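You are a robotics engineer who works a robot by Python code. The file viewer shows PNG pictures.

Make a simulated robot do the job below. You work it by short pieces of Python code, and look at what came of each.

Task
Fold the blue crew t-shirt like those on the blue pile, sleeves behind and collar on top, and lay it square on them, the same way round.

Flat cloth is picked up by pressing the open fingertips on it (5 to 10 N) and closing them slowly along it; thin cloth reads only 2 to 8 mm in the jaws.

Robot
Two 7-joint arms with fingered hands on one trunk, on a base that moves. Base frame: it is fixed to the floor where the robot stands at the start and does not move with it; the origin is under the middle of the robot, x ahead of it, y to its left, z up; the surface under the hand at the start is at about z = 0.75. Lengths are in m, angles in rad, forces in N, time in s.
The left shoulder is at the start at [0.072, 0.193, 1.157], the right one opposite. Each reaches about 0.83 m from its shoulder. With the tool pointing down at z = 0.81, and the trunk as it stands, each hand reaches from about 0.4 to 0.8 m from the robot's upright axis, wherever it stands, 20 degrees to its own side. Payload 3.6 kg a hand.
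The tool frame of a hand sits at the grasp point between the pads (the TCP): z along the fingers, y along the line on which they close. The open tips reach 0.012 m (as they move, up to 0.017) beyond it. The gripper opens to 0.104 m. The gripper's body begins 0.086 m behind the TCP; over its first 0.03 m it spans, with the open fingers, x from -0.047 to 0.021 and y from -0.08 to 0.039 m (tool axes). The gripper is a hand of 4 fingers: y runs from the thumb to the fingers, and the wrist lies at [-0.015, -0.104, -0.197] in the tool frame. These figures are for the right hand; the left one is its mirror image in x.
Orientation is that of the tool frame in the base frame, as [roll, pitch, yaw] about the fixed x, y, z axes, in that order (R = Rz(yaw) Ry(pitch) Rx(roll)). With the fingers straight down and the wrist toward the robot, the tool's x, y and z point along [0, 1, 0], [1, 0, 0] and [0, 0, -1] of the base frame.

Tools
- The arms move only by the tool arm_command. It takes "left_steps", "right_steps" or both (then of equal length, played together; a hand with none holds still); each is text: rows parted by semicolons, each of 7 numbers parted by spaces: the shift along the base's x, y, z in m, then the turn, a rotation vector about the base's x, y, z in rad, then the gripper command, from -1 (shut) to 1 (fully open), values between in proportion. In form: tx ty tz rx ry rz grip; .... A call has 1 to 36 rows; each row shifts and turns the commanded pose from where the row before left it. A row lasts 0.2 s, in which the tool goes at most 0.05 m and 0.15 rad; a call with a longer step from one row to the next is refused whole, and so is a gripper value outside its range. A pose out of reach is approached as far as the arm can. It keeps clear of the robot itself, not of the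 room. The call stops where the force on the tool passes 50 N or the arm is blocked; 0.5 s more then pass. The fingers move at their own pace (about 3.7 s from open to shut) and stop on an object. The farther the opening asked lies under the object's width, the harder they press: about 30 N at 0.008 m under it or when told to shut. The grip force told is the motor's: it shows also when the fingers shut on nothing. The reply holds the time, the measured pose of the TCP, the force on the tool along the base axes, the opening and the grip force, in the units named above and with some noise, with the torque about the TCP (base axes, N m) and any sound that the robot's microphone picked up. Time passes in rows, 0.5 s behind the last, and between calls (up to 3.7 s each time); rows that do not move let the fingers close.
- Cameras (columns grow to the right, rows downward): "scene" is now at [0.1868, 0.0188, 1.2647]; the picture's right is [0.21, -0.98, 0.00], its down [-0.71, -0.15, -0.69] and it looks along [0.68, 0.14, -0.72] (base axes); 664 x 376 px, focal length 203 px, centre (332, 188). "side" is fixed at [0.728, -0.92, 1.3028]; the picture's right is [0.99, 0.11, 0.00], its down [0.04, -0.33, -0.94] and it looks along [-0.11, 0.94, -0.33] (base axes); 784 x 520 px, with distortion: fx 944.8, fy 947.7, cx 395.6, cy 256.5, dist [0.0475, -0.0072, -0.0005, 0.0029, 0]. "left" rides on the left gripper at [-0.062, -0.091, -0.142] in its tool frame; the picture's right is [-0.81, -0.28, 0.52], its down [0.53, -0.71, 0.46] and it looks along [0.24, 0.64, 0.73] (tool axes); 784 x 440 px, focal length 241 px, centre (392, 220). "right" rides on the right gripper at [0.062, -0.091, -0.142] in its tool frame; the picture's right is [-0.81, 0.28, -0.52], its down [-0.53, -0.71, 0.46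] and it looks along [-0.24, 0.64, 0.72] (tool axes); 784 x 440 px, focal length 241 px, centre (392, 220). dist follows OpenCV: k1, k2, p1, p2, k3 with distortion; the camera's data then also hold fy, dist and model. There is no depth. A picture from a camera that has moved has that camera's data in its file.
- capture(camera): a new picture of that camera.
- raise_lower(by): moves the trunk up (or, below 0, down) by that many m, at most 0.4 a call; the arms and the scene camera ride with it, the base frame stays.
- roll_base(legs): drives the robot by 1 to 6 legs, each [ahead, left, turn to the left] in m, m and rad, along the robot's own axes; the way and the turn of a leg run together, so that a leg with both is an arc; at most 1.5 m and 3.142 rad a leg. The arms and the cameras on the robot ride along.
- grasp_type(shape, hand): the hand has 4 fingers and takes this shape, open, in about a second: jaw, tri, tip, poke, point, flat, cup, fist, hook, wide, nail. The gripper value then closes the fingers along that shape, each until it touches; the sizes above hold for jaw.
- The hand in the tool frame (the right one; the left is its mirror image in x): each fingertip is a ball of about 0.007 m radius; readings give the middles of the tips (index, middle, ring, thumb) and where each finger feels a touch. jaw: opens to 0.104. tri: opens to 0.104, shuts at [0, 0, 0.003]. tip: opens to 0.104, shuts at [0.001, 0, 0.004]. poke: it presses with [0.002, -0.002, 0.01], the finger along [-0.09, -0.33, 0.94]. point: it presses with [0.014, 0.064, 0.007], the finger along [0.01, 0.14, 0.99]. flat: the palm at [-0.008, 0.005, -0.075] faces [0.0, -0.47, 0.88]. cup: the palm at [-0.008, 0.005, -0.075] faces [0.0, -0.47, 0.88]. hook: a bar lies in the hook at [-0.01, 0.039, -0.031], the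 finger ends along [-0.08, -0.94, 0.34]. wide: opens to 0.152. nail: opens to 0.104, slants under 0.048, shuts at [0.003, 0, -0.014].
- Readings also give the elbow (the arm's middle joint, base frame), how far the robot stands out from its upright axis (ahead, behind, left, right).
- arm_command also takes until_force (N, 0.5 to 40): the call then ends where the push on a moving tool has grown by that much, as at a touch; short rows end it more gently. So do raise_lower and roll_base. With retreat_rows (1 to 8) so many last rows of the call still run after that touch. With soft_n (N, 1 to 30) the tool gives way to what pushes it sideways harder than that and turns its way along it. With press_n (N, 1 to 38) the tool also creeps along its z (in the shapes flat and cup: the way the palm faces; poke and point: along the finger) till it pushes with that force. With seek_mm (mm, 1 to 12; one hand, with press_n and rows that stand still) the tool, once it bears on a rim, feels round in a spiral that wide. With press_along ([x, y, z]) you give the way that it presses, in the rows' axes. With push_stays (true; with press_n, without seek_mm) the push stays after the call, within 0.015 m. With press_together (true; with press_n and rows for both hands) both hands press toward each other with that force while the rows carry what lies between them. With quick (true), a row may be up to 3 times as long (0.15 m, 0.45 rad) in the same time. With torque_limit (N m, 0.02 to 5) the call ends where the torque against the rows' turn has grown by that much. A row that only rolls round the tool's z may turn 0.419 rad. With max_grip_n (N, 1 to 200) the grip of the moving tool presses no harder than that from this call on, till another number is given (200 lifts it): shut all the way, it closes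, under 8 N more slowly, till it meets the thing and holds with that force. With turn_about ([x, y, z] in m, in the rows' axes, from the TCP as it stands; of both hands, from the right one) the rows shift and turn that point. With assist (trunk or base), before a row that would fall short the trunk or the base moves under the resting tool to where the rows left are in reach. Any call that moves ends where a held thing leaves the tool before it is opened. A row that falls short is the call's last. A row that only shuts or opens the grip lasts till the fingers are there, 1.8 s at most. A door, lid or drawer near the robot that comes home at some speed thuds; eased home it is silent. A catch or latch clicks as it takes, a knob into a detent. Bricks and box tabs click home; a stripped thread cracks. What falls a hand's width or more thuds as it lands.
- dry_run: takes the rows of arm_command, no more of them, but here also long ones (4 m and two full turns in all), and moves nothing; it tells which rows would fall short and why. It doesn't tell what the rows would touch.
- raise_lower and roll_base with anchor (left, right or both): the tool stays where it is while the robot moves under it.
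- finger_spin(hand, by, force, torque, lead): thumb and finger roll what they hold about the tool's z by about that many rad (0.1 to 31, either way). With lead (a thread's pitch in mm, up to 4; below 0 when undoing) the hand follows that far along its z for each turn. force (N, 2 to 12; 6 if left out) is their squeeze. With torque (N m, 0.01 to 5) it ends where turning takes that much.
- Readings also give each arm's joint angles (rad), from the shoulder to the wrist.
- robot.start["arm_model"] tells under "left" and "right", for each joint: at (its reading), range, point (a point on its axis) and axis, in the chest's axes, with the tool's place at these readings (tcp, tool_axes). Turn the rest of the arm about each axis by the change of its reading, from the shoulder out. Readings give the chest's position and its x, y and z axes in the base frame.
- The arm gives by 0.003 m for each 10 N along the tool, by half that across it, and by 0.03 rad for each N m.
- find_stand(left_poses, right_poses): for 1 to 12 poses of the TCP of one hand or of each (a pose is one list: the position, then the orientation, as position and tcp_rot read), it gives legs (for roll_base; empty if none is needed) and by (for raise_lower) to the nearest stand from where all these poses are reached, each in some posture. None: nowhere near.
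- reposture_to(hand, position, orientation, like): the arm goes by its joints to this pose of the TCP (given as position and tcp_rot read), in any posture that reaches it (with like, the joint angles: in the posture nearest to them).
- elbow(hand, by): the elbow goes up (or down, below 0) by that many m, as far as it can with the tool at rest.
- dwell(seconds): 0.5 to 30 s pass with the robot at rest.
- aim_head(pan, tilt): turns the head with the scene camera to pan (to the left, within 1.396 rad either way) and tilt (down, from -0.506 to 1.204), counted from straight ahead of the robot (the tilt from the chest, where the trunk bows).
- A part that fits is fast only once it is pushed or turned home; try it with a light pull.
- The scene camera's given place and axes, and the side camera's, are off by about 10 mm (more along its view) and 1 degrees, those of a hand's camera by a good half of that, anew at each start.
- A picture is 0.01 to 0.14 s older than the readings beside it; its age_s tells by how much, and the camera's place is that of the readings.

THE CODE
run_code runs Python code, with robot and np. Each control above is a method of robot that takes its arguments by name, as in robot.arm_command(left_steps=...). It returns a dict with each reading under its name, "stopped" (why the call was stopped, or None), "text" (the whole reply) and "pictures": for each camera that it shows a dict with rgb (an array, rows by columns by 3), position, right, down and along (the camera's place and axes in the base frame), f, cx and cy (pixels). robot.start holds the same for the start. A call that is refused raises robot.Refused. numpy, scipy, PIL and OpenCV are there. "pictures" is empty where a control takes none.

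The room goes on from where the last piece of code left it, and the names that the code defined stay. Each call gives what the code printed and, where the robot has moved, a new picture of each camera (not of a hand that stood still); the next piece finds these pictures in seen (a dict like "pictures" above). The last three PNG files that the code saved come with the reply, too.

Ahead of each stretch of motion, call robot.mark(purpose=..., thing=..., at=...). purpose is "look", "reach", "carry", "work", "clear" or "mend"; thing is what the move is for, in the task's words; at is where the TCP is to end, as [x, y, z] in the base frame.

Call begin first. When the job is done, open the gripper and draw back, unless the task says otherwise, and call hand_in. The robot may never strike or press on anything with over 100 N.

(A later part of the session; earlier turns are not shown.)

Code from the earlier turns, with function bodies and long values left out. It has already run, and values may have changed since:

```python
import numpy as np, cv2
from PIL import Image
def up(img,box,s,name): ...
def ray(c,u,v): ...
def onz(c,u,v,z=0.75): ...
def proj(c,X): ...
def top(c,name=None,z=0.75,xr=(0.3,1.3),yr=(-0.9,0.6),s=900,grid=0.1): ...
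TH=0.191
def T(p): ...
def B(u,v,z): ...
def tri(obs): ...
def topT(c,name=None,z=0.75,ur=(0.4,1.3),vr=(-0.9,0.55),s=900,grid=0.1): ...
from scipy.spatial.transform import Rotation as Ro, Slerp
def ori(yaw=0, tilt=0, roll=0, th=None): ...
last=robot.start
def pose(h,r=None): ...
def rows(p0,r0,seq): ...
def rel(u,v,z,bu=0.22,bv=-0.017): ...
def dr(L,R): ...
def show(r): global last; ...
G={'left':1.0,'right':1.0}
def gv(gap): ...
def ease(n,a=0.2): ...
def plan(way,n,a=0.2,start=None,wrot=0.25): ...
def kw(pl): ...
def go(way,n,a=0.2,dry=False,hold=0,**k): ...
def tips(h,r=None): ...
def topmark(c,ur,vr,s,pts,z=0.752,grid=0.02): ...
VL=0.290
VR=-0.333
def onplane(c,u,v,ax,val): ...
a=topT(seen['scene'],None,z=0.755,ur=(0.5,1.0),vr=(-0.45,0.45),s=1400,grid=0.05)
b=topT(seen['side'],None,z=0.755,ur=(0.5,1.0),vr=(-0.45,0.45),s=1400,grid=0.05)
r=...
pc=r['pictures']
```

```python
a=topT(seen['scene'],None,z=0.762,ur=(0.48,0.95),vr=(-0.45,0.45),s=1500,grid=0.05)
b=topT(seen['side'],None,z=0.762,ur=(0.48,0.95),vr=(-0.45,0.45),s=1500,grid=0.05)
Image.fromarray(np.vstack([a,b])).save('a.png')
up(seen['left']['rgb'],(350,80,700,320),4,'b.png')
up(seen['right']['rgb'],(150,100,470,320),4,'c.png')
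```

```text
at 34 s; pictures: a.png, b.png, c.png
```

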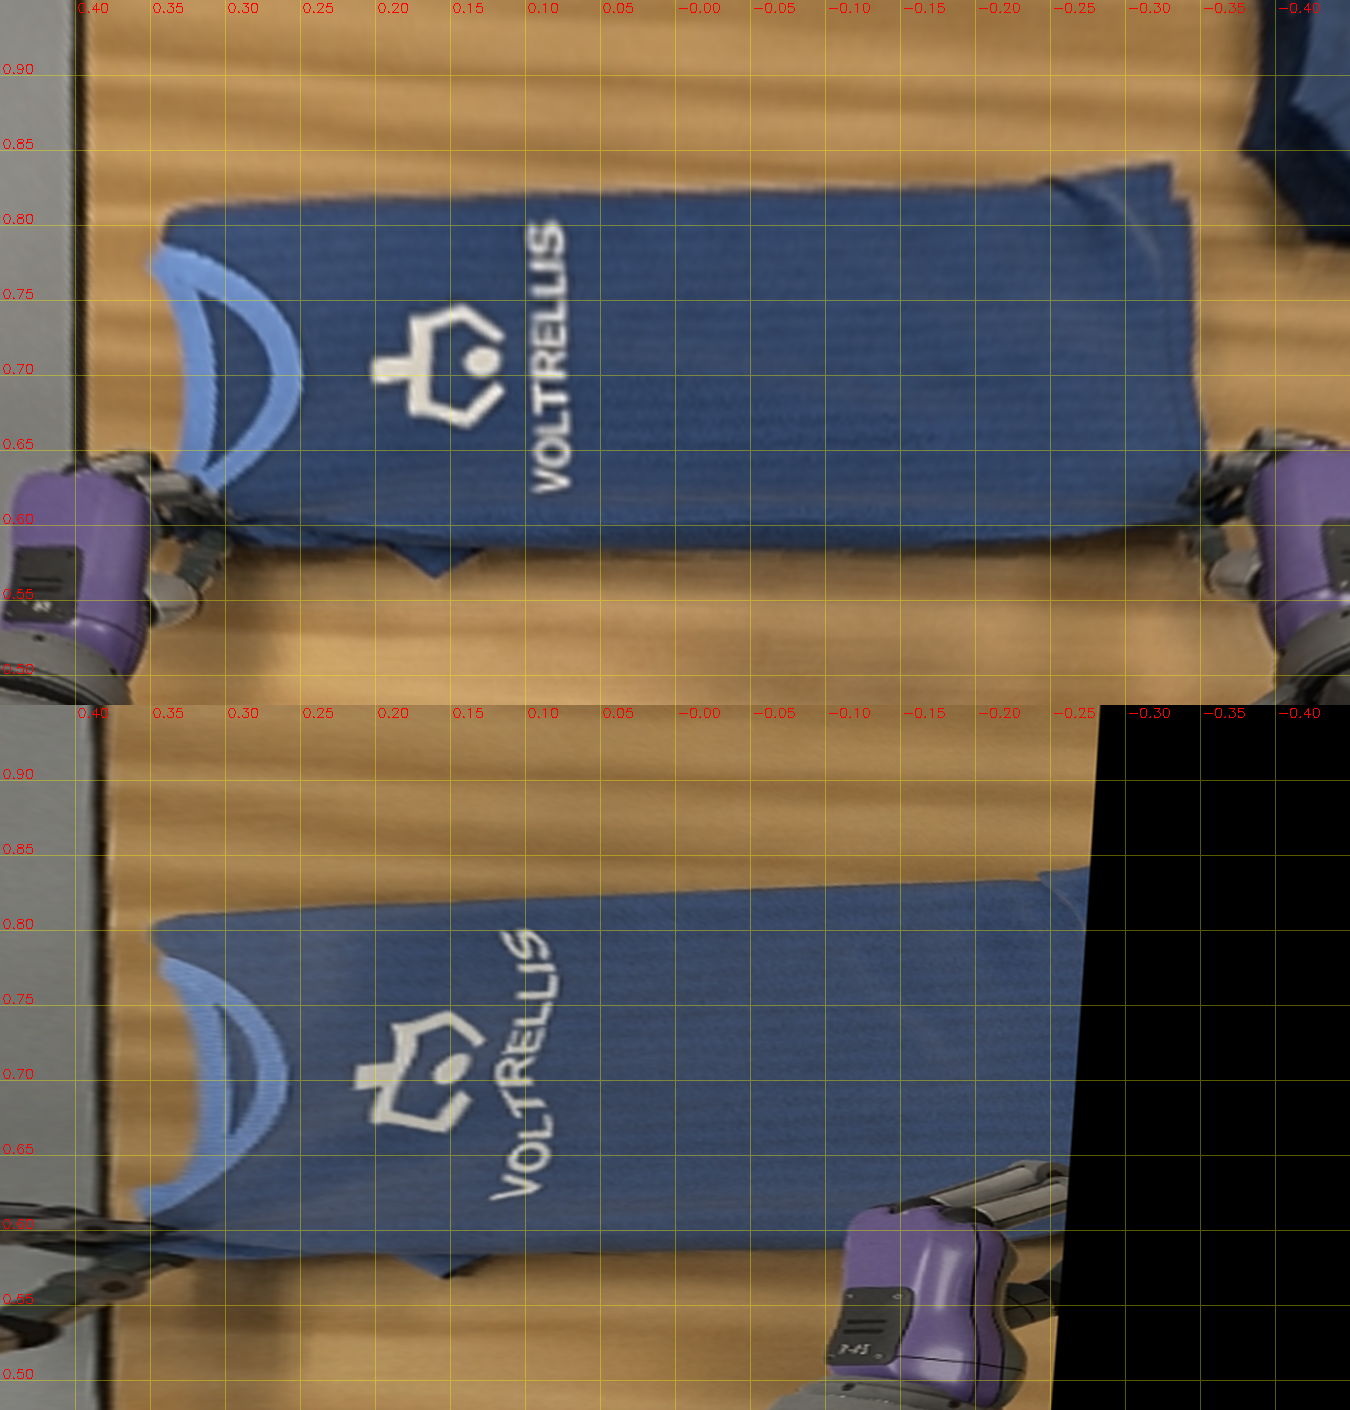

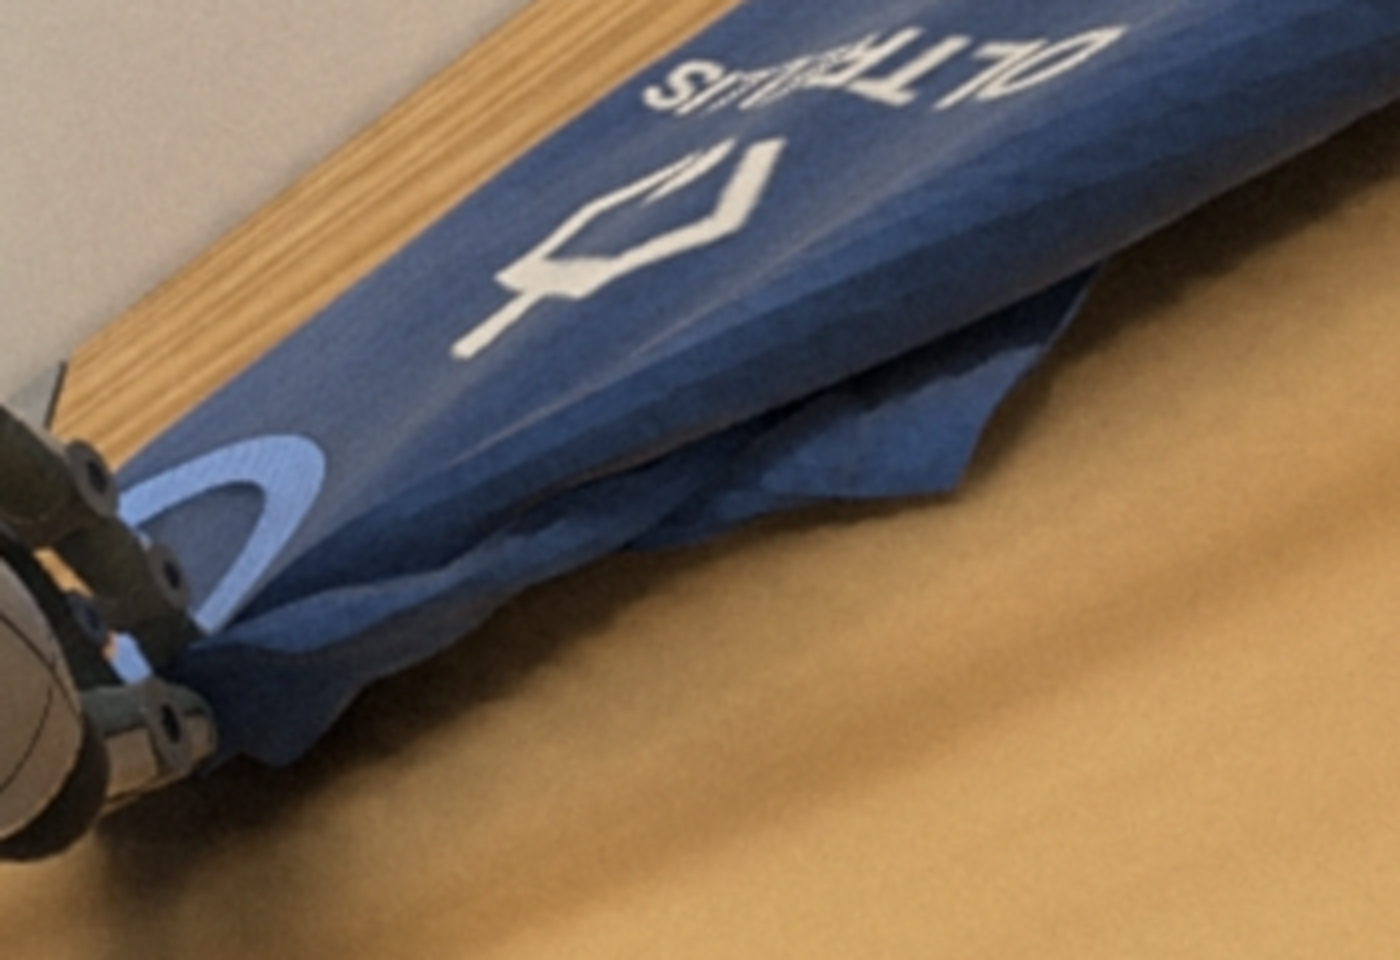

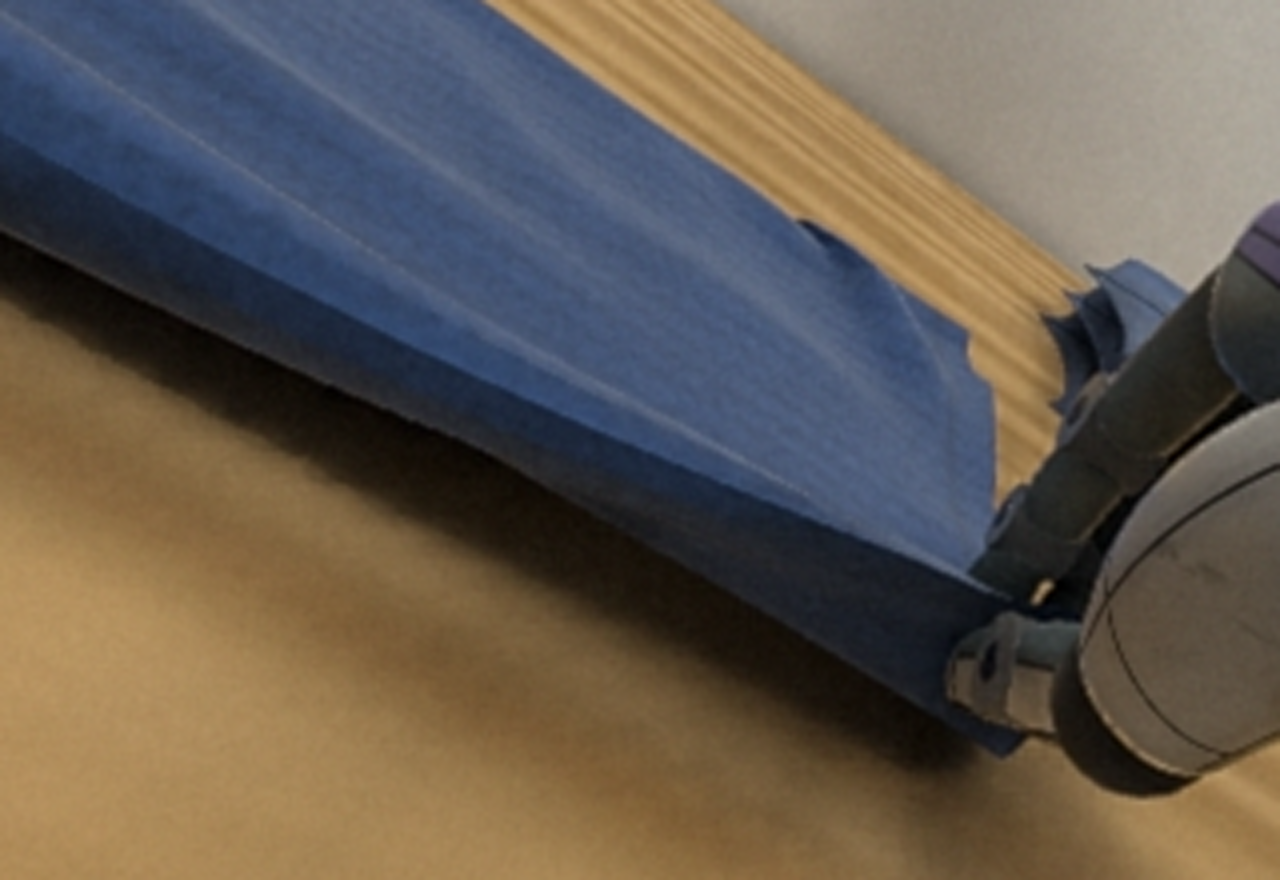

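```python
robot.mark(purpose='mend',thing='blue crew t-shirt',at=B(0.80,VL,1.015).tolist())
r=go({h:[((0.70+d,v,0.89),ori(0,0.45),-1),((0.805+d,v,1.015),ori(0,0.45),-1)] for h,v,d in (('left',VL,-0.008),('right',VR,0.008))},16,a=0.25)
```

```text
t 37.9 stopped None base [0.2018, 0.0261, 0.185] out [0.65, 0.26, 0.55, 0.55]
left [0.7967 0.2899 1.0148] rot [2.695, 0.003, 1.756] F [ 0.2 -0.7 -0.4] gap 0.0064 gf 30.3 q [1.246, 1.192, -0.613, 2.03, 0.667, -0.988, 0.805]
right [ 0.8127 -0.3325  1.0149] rot [2.688, 0.002, 1.764] F [ 0.1  0.8 -0.5] gap 0.0055 gf 30.2 q [1.346, 1.18, -0.717, 1.955, 0.674, -0.942, 0.791]
at 38 s; pictures: scene, right, left, side
```

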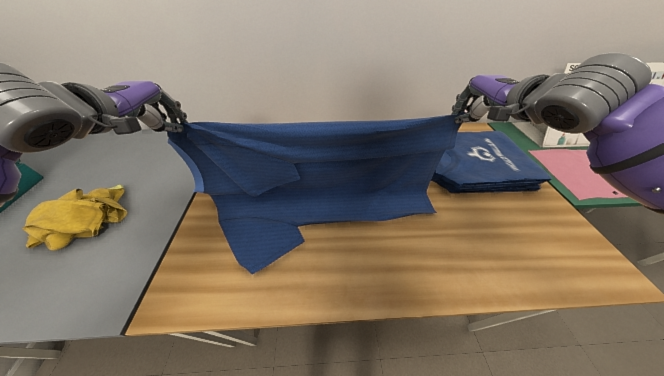

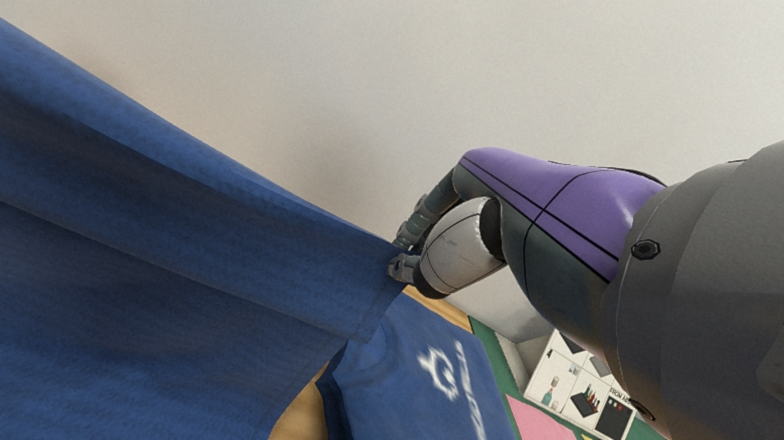

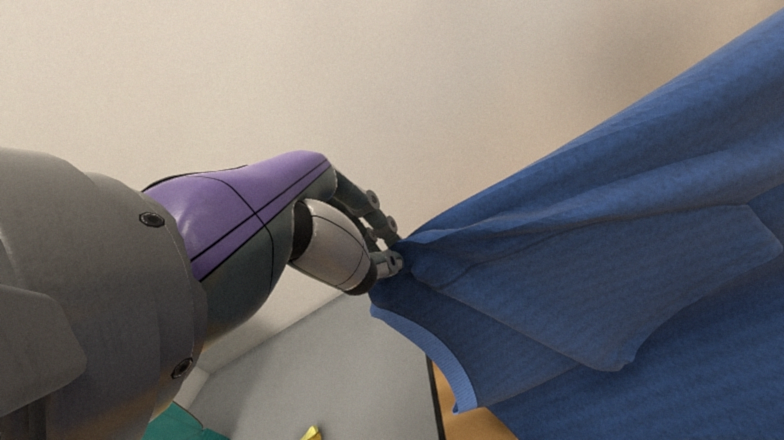

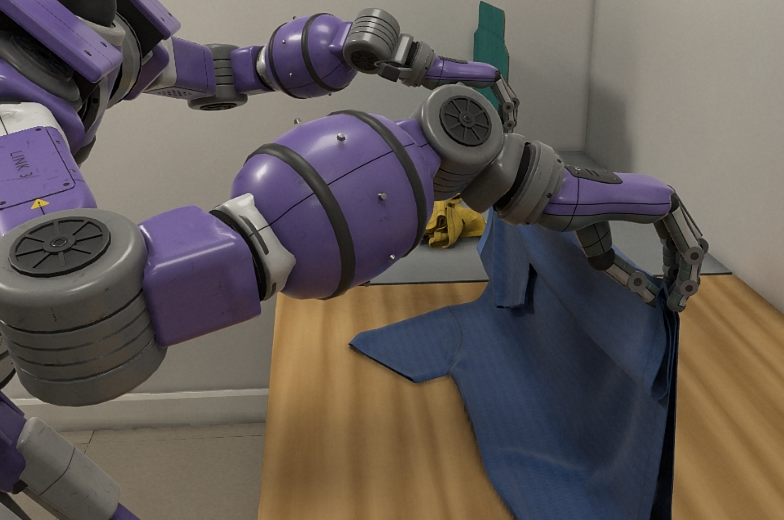

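```python
a=topT(seen['scene'],None,z=0.755,ur=(0.5,0.95),vr=(-0.45,0.45),s=1400,grid=0.05)
b=topT(seen['side'],None,z=0.755,ur=(0.5,0.95),vr=(-0.45,0.45),s=1400,grid=0.05)
Image.fromarray(np.vstack([a,b])).save('a.png')
```

```text
at 38 s; pictures: a.png
```

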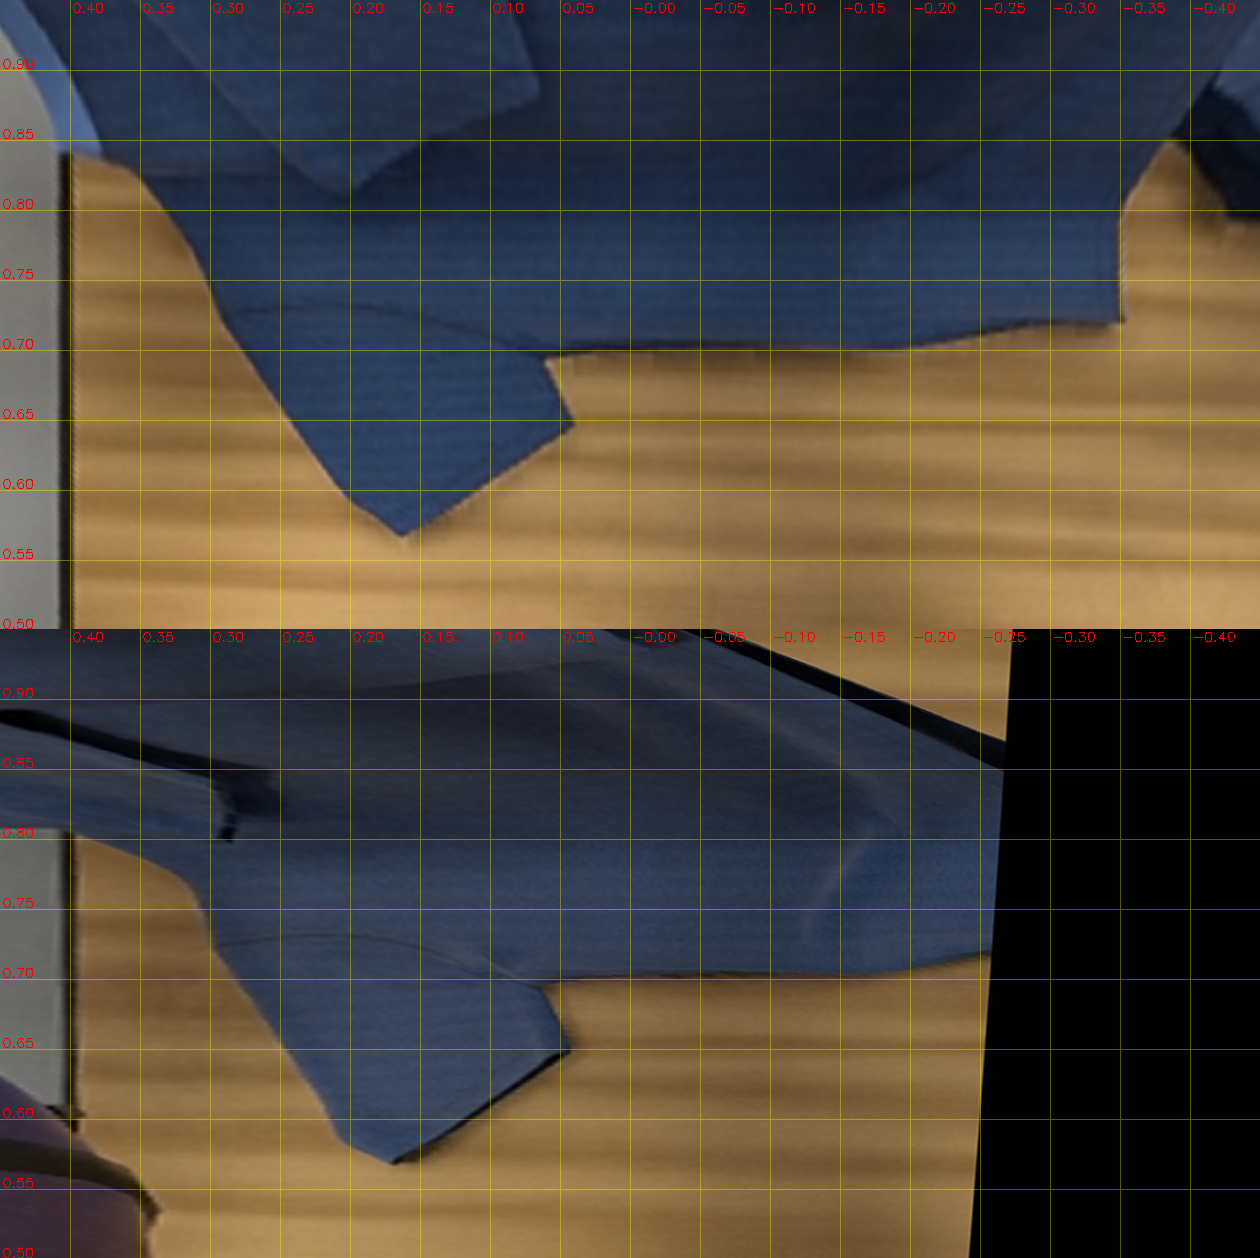

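```python
robot.mark(purpose='work',thing='blue crew t-shirt',at=B(0.64,VL,0.895).tolist())
r=go({h:[((0.722+d,v,0.961),ori(0,0.45),-1),((0.645+d,v,0.897),ori(0,0.45),-1)] for h,v,d in (('left',VL,-0.008),('right',VR,0.008))},13,a=0.2)
def cap(c): return robot.capture(camera=c)['pictures'][c]
a=topT(cap('scene'),None,z=0.762,ur=(0.5,0.95),vr=(-0.45,0.45),s=1400,grid=0.05)
b=topT(cap('side'),None,z=0.762,ur=(0.5,0.95),vr=(-0.45,0.45),s=1400,grid=0.05)
Image.fromarray(np.vstack([a,b])).save('a.png')
```

```text
t 41.4 stopped None base [0.2018, 0.0261, 0.185] out [0.49, 0.26, 0.57, 0.57]
left [0.6375 0.2897 0.8974] rot [2.69, 0.002, 1.767] F [-0.1 -0.9 -0.2] gap 0.0064 gf 29.7 q [0.693, 1.7, -0.846, 2.456, -0.26, -0.829, 1.841]
right [ 0.6531 -0.3335  0.8974] rot [2.691, 0.002, 1.762] F [ 0.1  0.7 -0.4] gap 0.0055 gf 29.9 q [0.801, 1.663, -0.895, 2.393, -0.183, -0.764, 1.758]
at 42 s; pictures: scene, right, left, side, a.png
```

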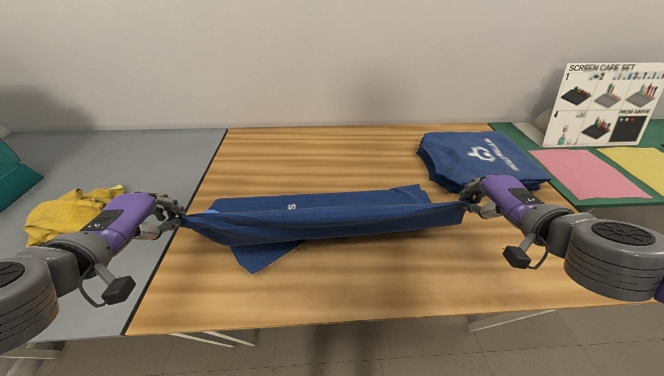

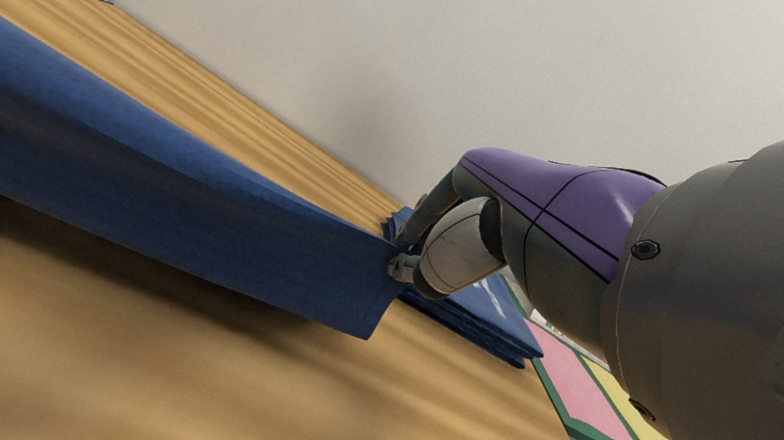

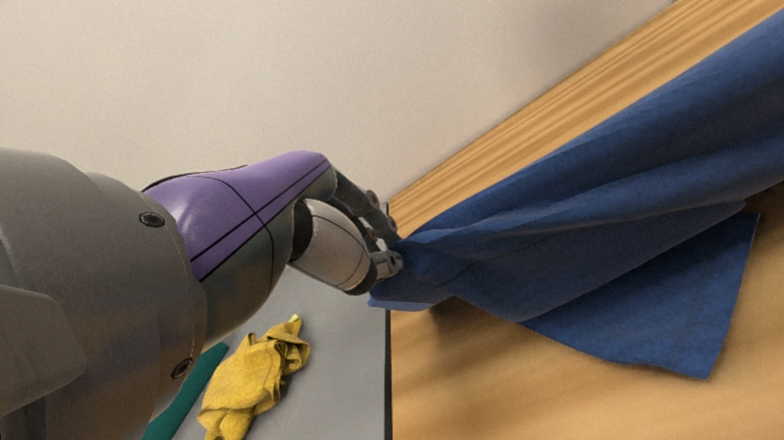

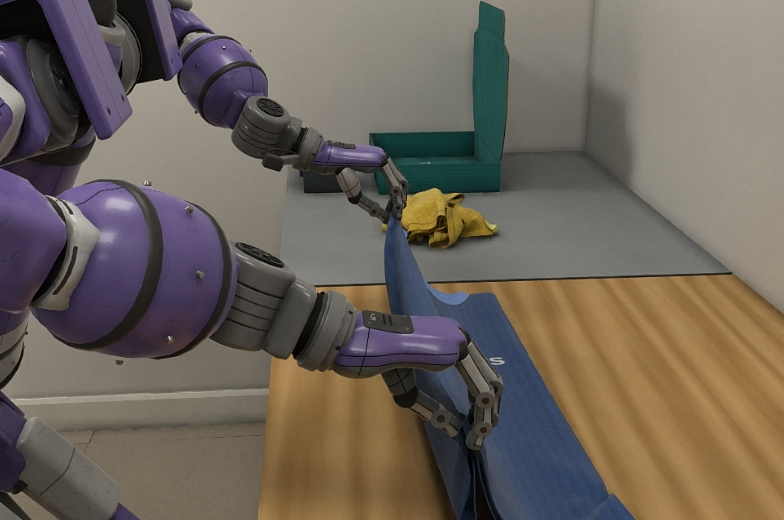

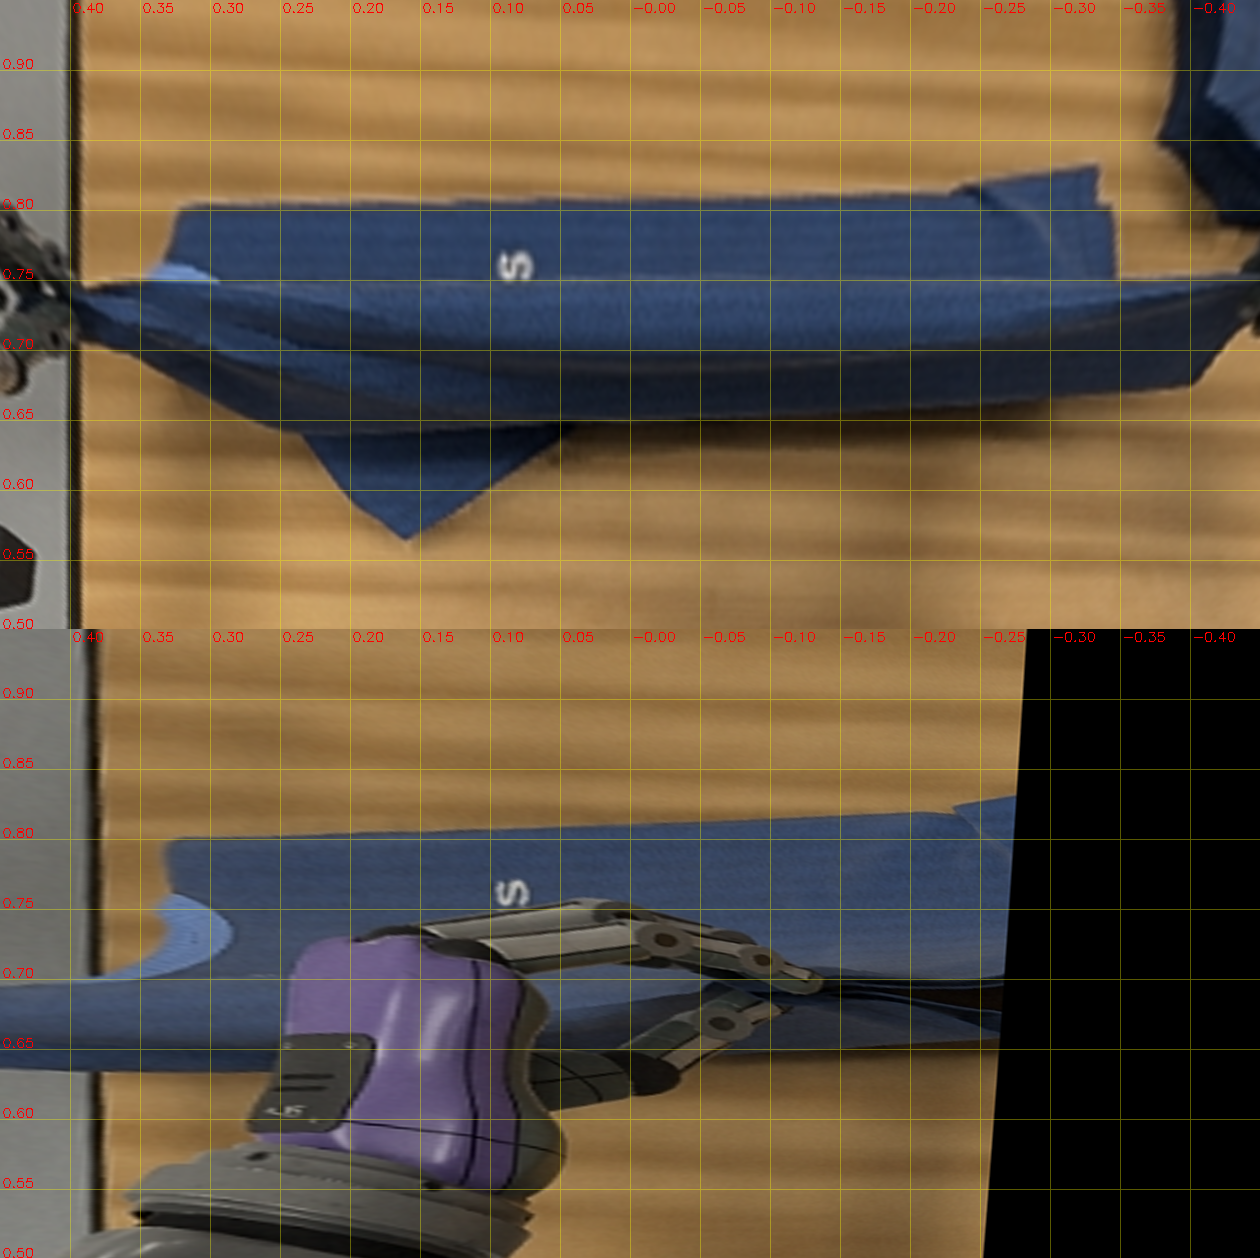

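```python
robot.mark(purpose='work',thing='blue crew t-shirt',at=B(0.545,VL,0.776).tolist())
r=go({h:[((0.640+d,v,0.858),ori(0,0.45),-1),((0.60+d,v,0.815),ori(0,0.45),-1),((0.552+d,v,0.776),ori(0,0.45),-1)] for h,v,d in (('left',VL,-0.007),('right',VR,0.007))},13,a=0.2)
a=topT(cap('scene'),None,z=0.762,ur=(0.45,0.9),vr=(-0.45,0.45),s=1400,grid=0.05)
b=topT(cap('side'),None,z=0.762,ur=(0.45,0.9),vr=(-0.45,0.45),s=1400,grid=0.05)
Image.fromarray(np.vstack([a,b])).save('a.png')
print(tips('left').round(3),tips('right').round(3))
```

```text
t 45.0 stopped None base [0.2018, 0.0261, 0.185] out [0.39, 0.26, 0.57, 0.57]
left [0.5449 0.29   0.7759] rot [2.688, 0.002, 1.757] F [ 0.2 -1.   0.1] gap 0.0064 gf 29.7 q [0.412, 1.536, -1.126, 2.311, -0.934, -1.007, 2.175]
right [ 0.559  -0.3329  0.7768] rot [2.691, 0.002, 1.762] F [ 0.3  0.7 -0.1] gap 0.0055 gf 30.5 q [0.508, 1.539, -1.164, 2.285, -0.888, -0.956, 2.166]
[[0.558 0.28  0.778]
 [0.558 0.3   0.778]
 [0.55  0.317 0.779]
 [0.543 0.287 0.775]] [[ 0.57  -0.328  0.78 ]
 [ 0.569 -0.344  0.779]
 [ 0.564 -0.36   0.778]
 [ 0.556 -0.333  0.774]]
at 45 s; pictures: scene, right, left, side, a.png
```

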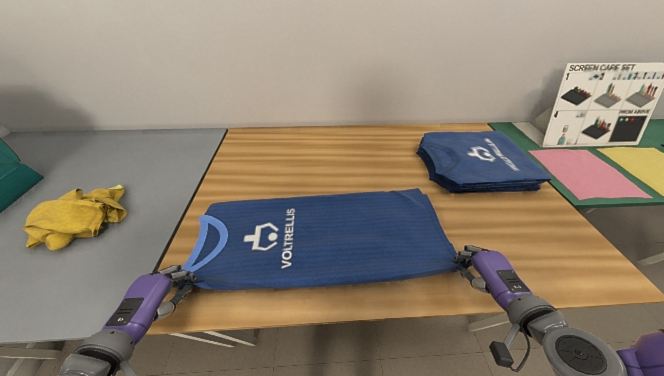

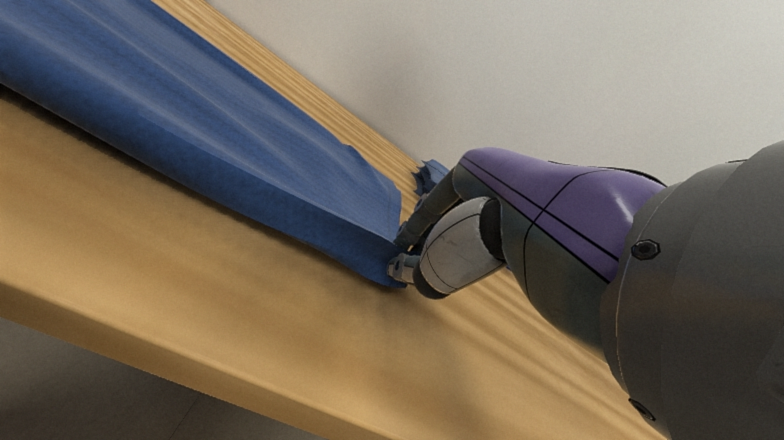

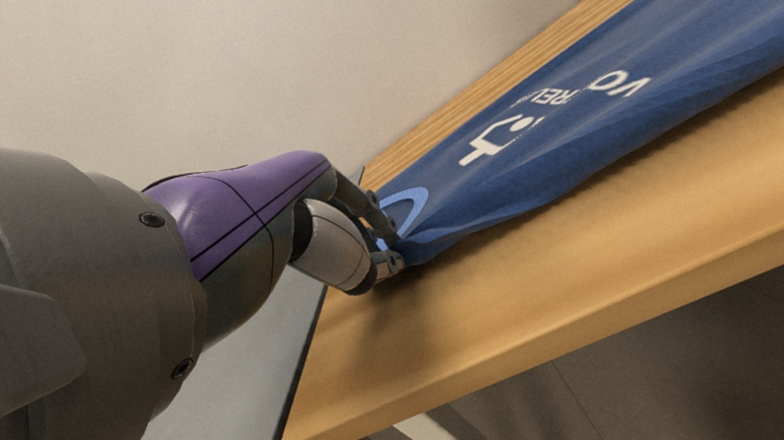

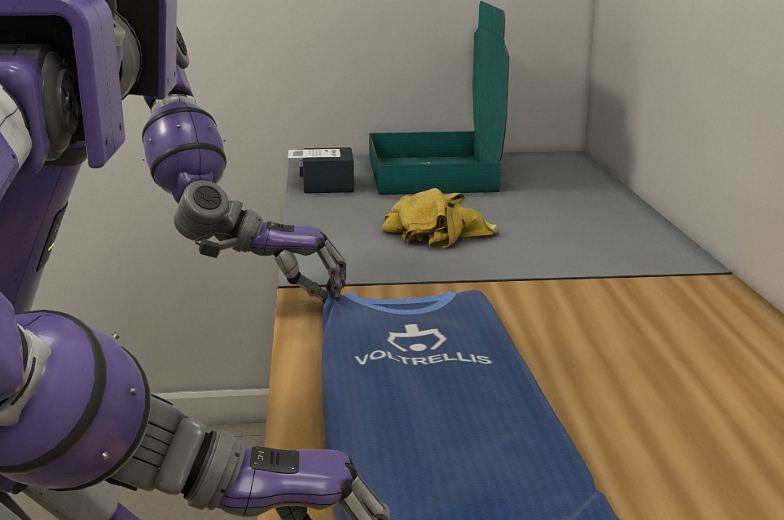

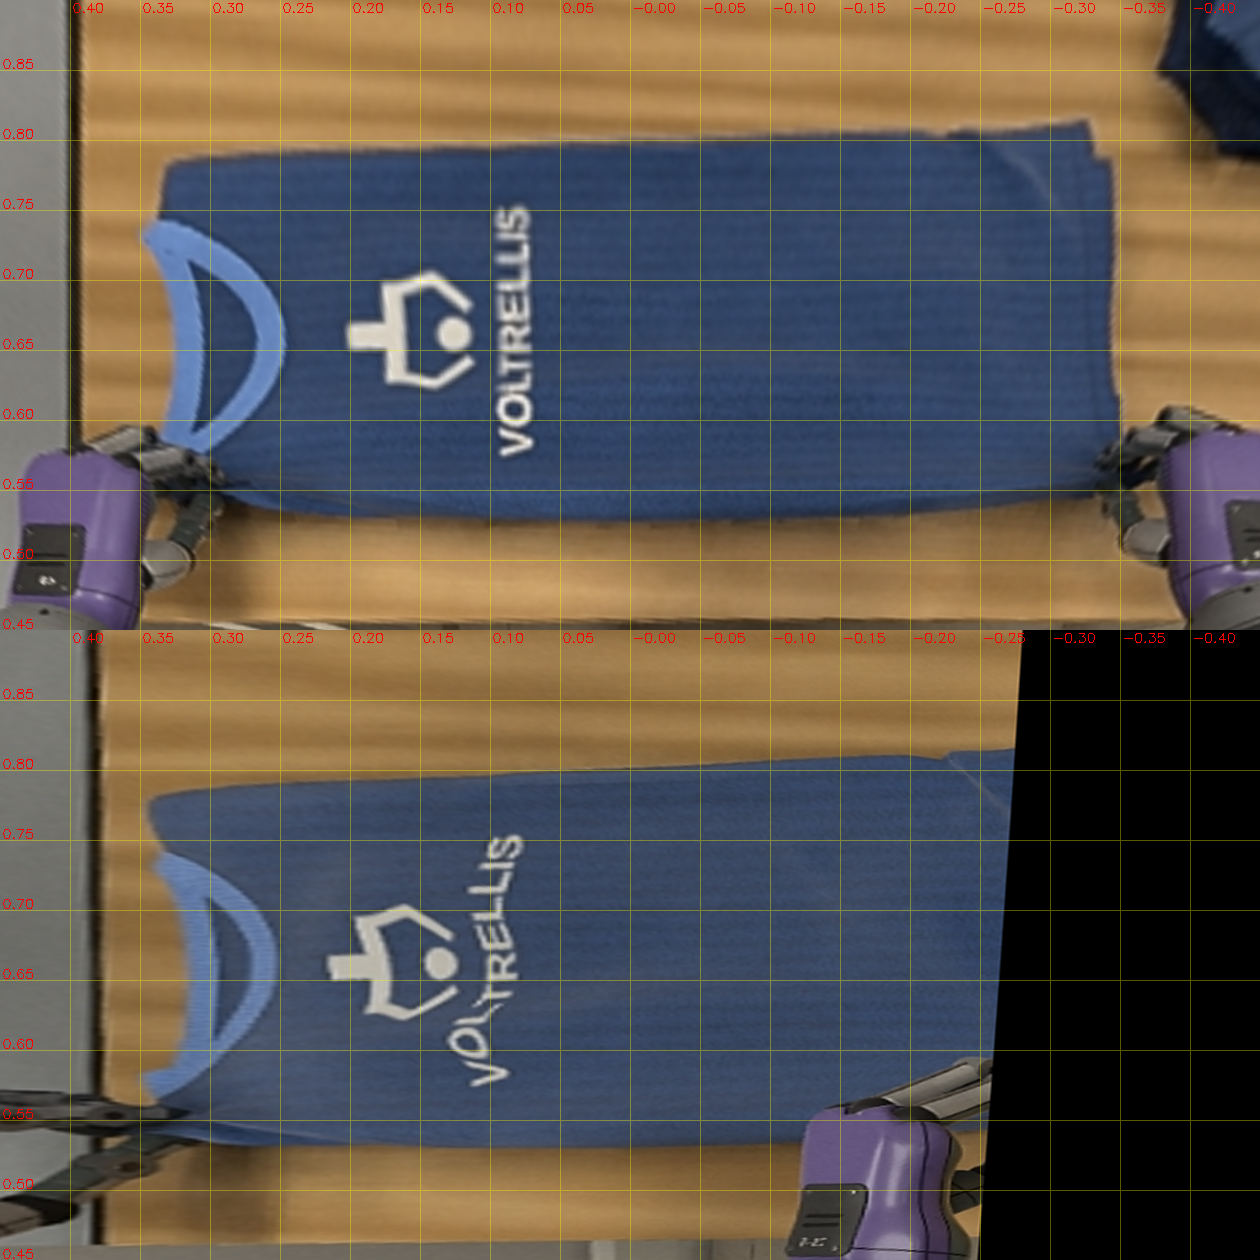

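```python
robot.mark(purpose='clear',thing='blue crew t-shirt',at=B(0.50,0.28,0.85).tolist())
g4=gv(0.036)
def row(d,g,w=(0,0,0)): return ' '.join('%.5f'%x for x in (*B(*d),*w,g))
s='; '.join([row((-0.003,0,0),g4)]*4+[row((0,0,0),g4)]+[row((-0.006,0,0.004),g4),row((-0.009,0,0.008),g4),row((-0.01,0,0.014),g4),row((-0.006,0,0.02),g4),row((-0.002,0,0.02),g4)])
r=show(robot.arm_command(left_steps=s,right_steps=s)); G['left']=G['right']=g4
a=topT(cap('scene'),None,z=0.762,ur=(0.45,0.9),vr=(-0.45,0.45),s=1400,grid=0.05)
b=topT(cap('side'),None,z=0.762,ur=(0.45,0.9),vr=(-0.45,0.45),s=1400,grid=0.05)
Image.fromarray(np.vstack([a,b])).save('a.png')
```

```text
t 47.7 stopped None base [0.2018, 0.0261, 0.185] out [0.36, 0.26, 0.57, 0.57]
left [0.5016 0.2906 0.8264] rot [2.69, 0.002, 1.759] F [ 0.4 -0.2  0.7] gap 0.0368 gf 0.1 q [0.333, 1.745, -1.204, 2.51, -1.037, -1.154, 2.272]
right [ 0.5145 -0.3339  0.8368] rot [2.691, -0.006, 1.762] F [ 0.1 -0.1  0.1] gap 0.0374 gf 0.2 q [0.52, 1.784, -1.304, 2.512, -0.984, -1.068, 2.279]
at 48 s; pictures: scene, right, left, side, a.png
```

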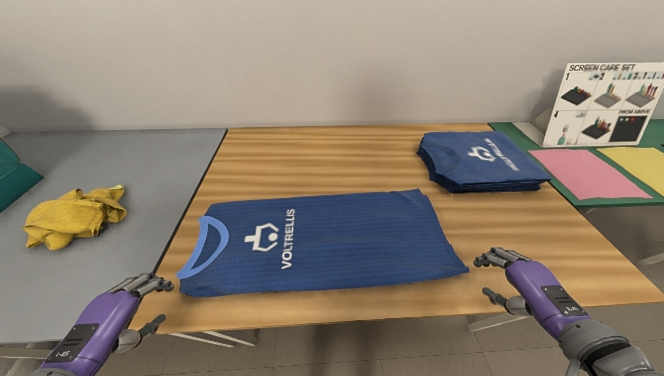

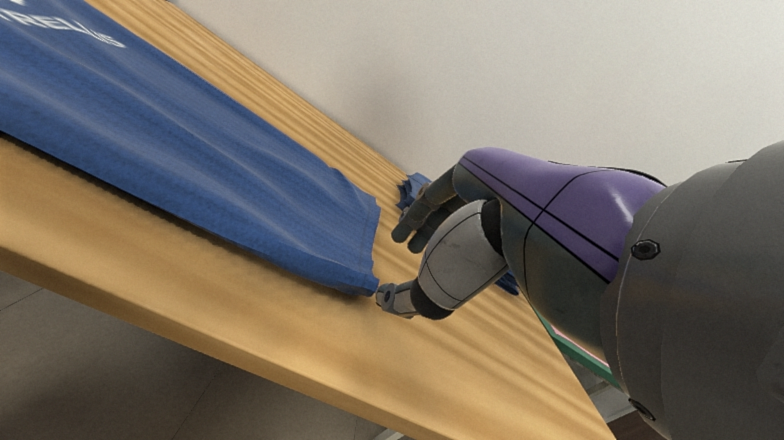

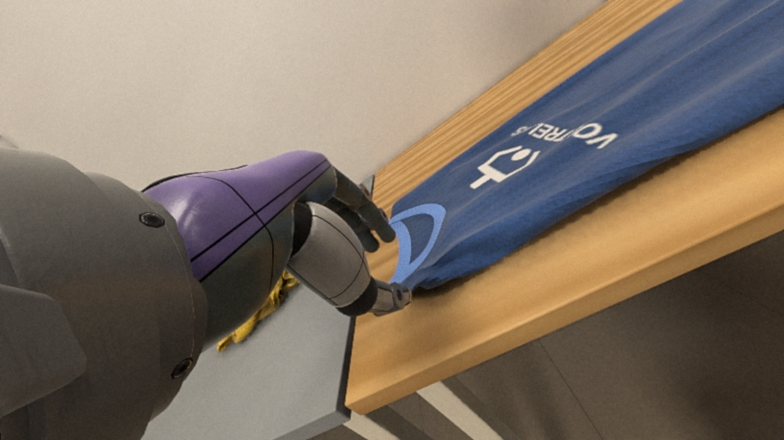

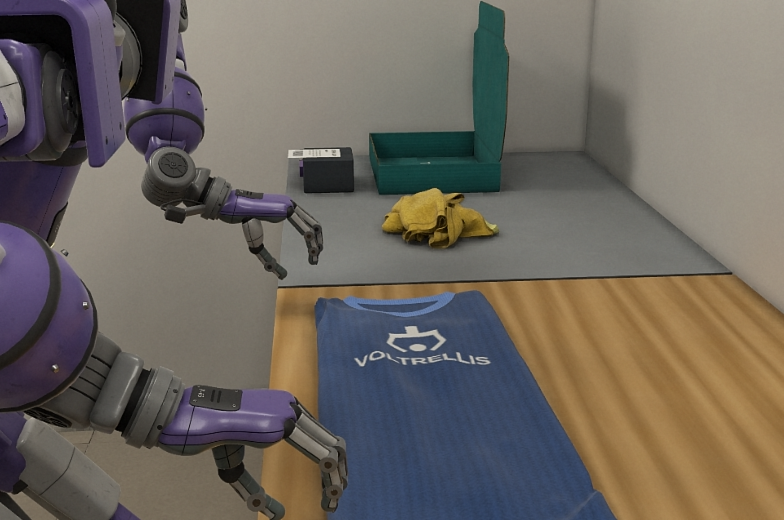

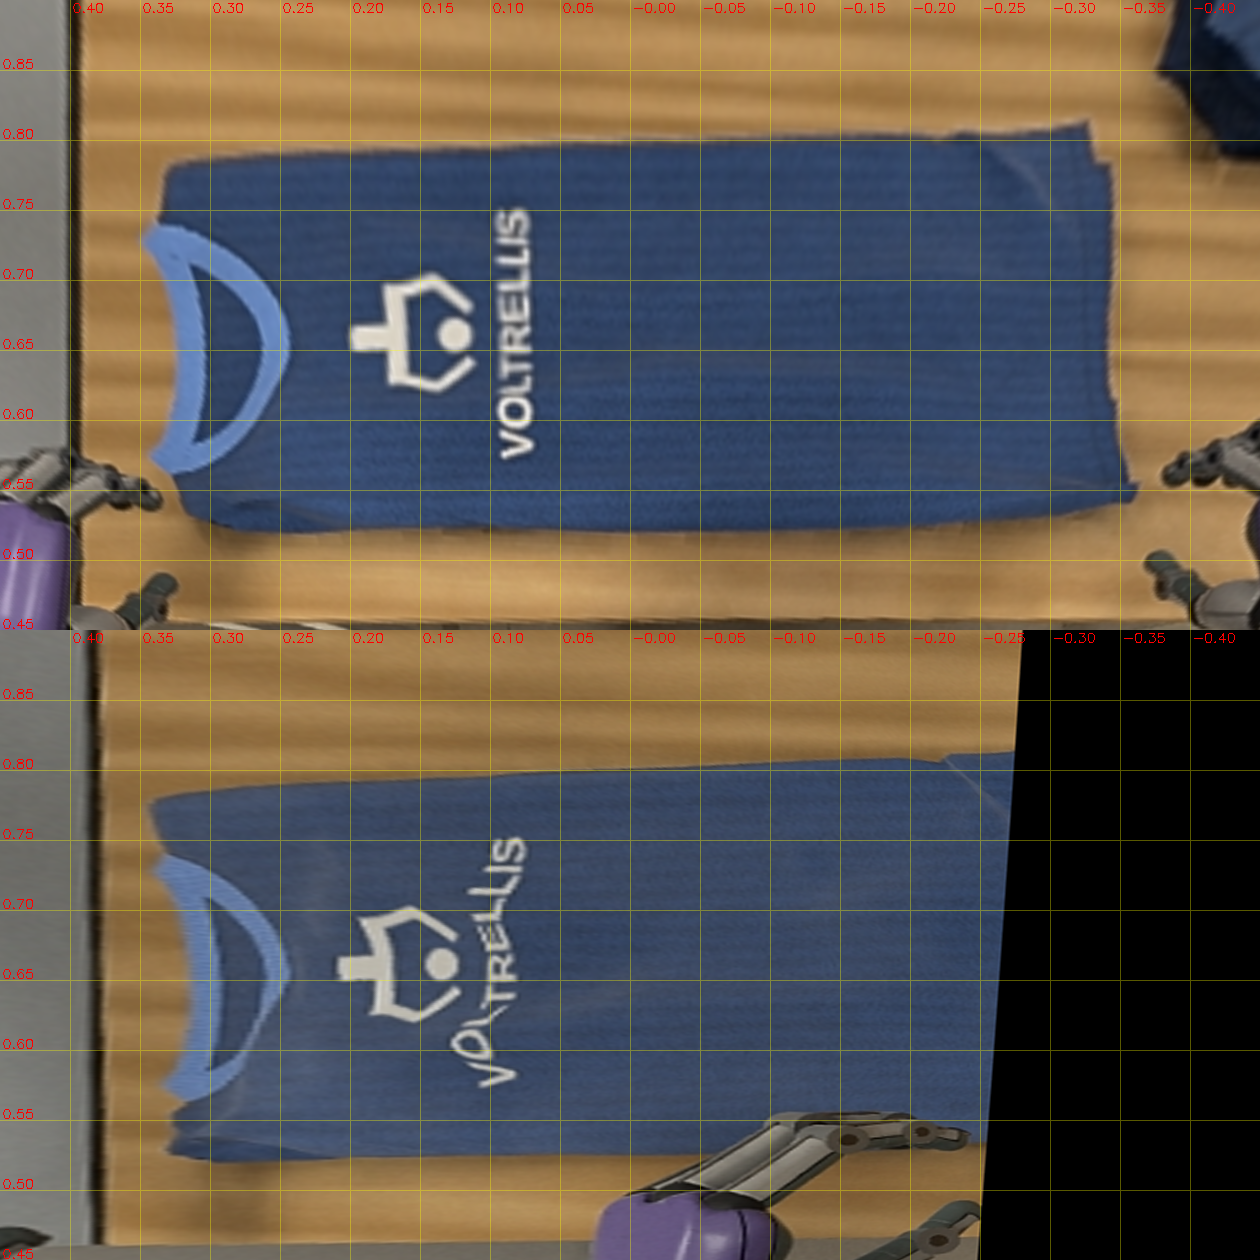

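```python
D_=seen['side']
P3=dict(seen)
for px in [(0,395),(25,345),(55,235),(40,418),(112,485),(140,520)]:
    print(px,onplane(D_,*px,1,-0.11).round(3))
def emu(p,r,stand):
    """pose (table axes p, rot in base frame) as seen from stand -> equivalent pose for the present base"""
    bx,by,bh=last['robot x, y, heading']
    if stand is None: return B(*p),r
    bu,bv,ph=stand
    Rs=Ro.from_euler('z',TH+ph); Rc=Ro.from_euler('z',bh)
    M=Rc*Rs.inv()
    return M.apply(B(*p)-B(bu,bv,0))+np.array([bx,by,0]), M*r
def drs(seqL,seqR):
    L=[(*emu(p,r,s),0) for p,r,s in seqL]; R=[(*emu(p,r,s),0) for p,r,s in seqR]
    t=robot.dry_run(left_steps=rows(*pose('left'),L),right_steps=rows(*pose('right'),R))['text']
    return t.split('left fingertips')[0].strip()
import time
hp=np.pi/2
t0=time.time()
print(drs([((0.65,0.17,0.88),ori(-hp/2),None),((0.772,-0.02,0.80),ori(-hp),None),((0.772,-0.02,0.765),ori(-hp),None),((0.772,-0.02,1.19),ori(-hp),None)],
          [((0.55,-0.2,0.88),ori(hp/2),None),((0.565,-0.02,0.80),ori(hp),None),((0.565,-0.02,0.765),ori(hp),None),((0.565,-0.02,1.19),ori(hp),None)]),time.time()-t0)
print(drs([((0.55,0.17,0.88),ori(-hp/2),None),((0.565,-0.02,0.80),ori(-hp),None),((0.565,-0.02,0.765),ori(-hp),None),((0.565,-0.02,1.19),ori(-hp),None)],
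          [((0.65,-0.2,0.88),ori(hp/2),None),((0.772,-0.02,0.80),ori(hp),None),((0.772,-0.02,0.765),ori(hp),None),((0.772,-0.02,1.19),ori(hp),None)]),time.time()-t0)
AM=robot.start['arm_model']
def fk(h,q):
    m=AM[h]; R=np.eye(3); t=np.zeros(3); pts=[]
    for i in range(7):
        p=np.array(m['point'][i]); a=np.array(m['axis'][i]); a=a/np.linalg.norm(a)
        pts.append(R@p+t)
        Ri=Ro.from_rotvec(a*(q[i]-m['at'][i])).as_matrix()
        t=t+R@(p-Ri@p); R=R@Ri
    return R@np.array(m['tcp'])+t, R@np.array(m['tool_axes']).T, np.array(pts)
for q4 in (0.035,0.2,0.4,0.6,0.8):
    q=np.array(AM['left']['at']);q[3]=q4; pts=fk('left',q)[2]; print(q4,np.linalg.norm(pts[5]-pts[1]))
p,R,_=fk('left',last['left_joint angles']); CA=np.array(last['chest axes']).T; print(CA@p+last['chest position'],last['left_position'])
```

```text
(0, 395) [ 0.193 -0.11   0.835]
(25, 345) [ 0.225 -0.11   0.892]
(55, 235) [ 0.269 -0.11   1.011]
(40, 418) [ 0.23  -0.11   0.806]
(112, 485) [ 0.297 -0.11   0.72 ]
(140, 520) [ 0.324 -0.11   0.674]
left hand would fall short: row 1 (row 1: joint 4 at its end (1 is at the shoulder); short by 0.19 m and 0.855 rad; another posture of the arm reaches the last pose; with assist the robot looks for a place from which the rows are in reach)
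right hand would fall short: row 1, 2 (row 1: joint 4 at its end (1 is at the shoulder); short by 0.143 m and 0.873 rad; another posture of the arm reaches the last pose; with assist the robot looks for a place from which the rows are in reach) 0.345597505569458
left hand would fall short: row 1, 2 (row 1: joint 4 at its end (1 is at the shoulder); short by 0.139 m and 0.873 rad; another posture of the arm reaches the last pose; with assist the robot looks for a place from which the rows are in reach)
right hand would fall short: row 1 (row 1: joint 4 at its end (1 is at the shoulder); short by 0.187 m and 0.855 rad; another posture of the arm reaches the last pose; with assist the robot looks for a place from which the rows are in reach) 0.7889766693115234
0.035 0.6008965091834552
0.2 0.6028019224404679
0.4 0.5996235708738953
0.6 0.5904635702104436
0.8 0.5754139006799484
[0.43723392 0.3807044  0.82647538] [0.4373, 0.3805, 0.8264]
at 48 s; pictures: scene, side
```

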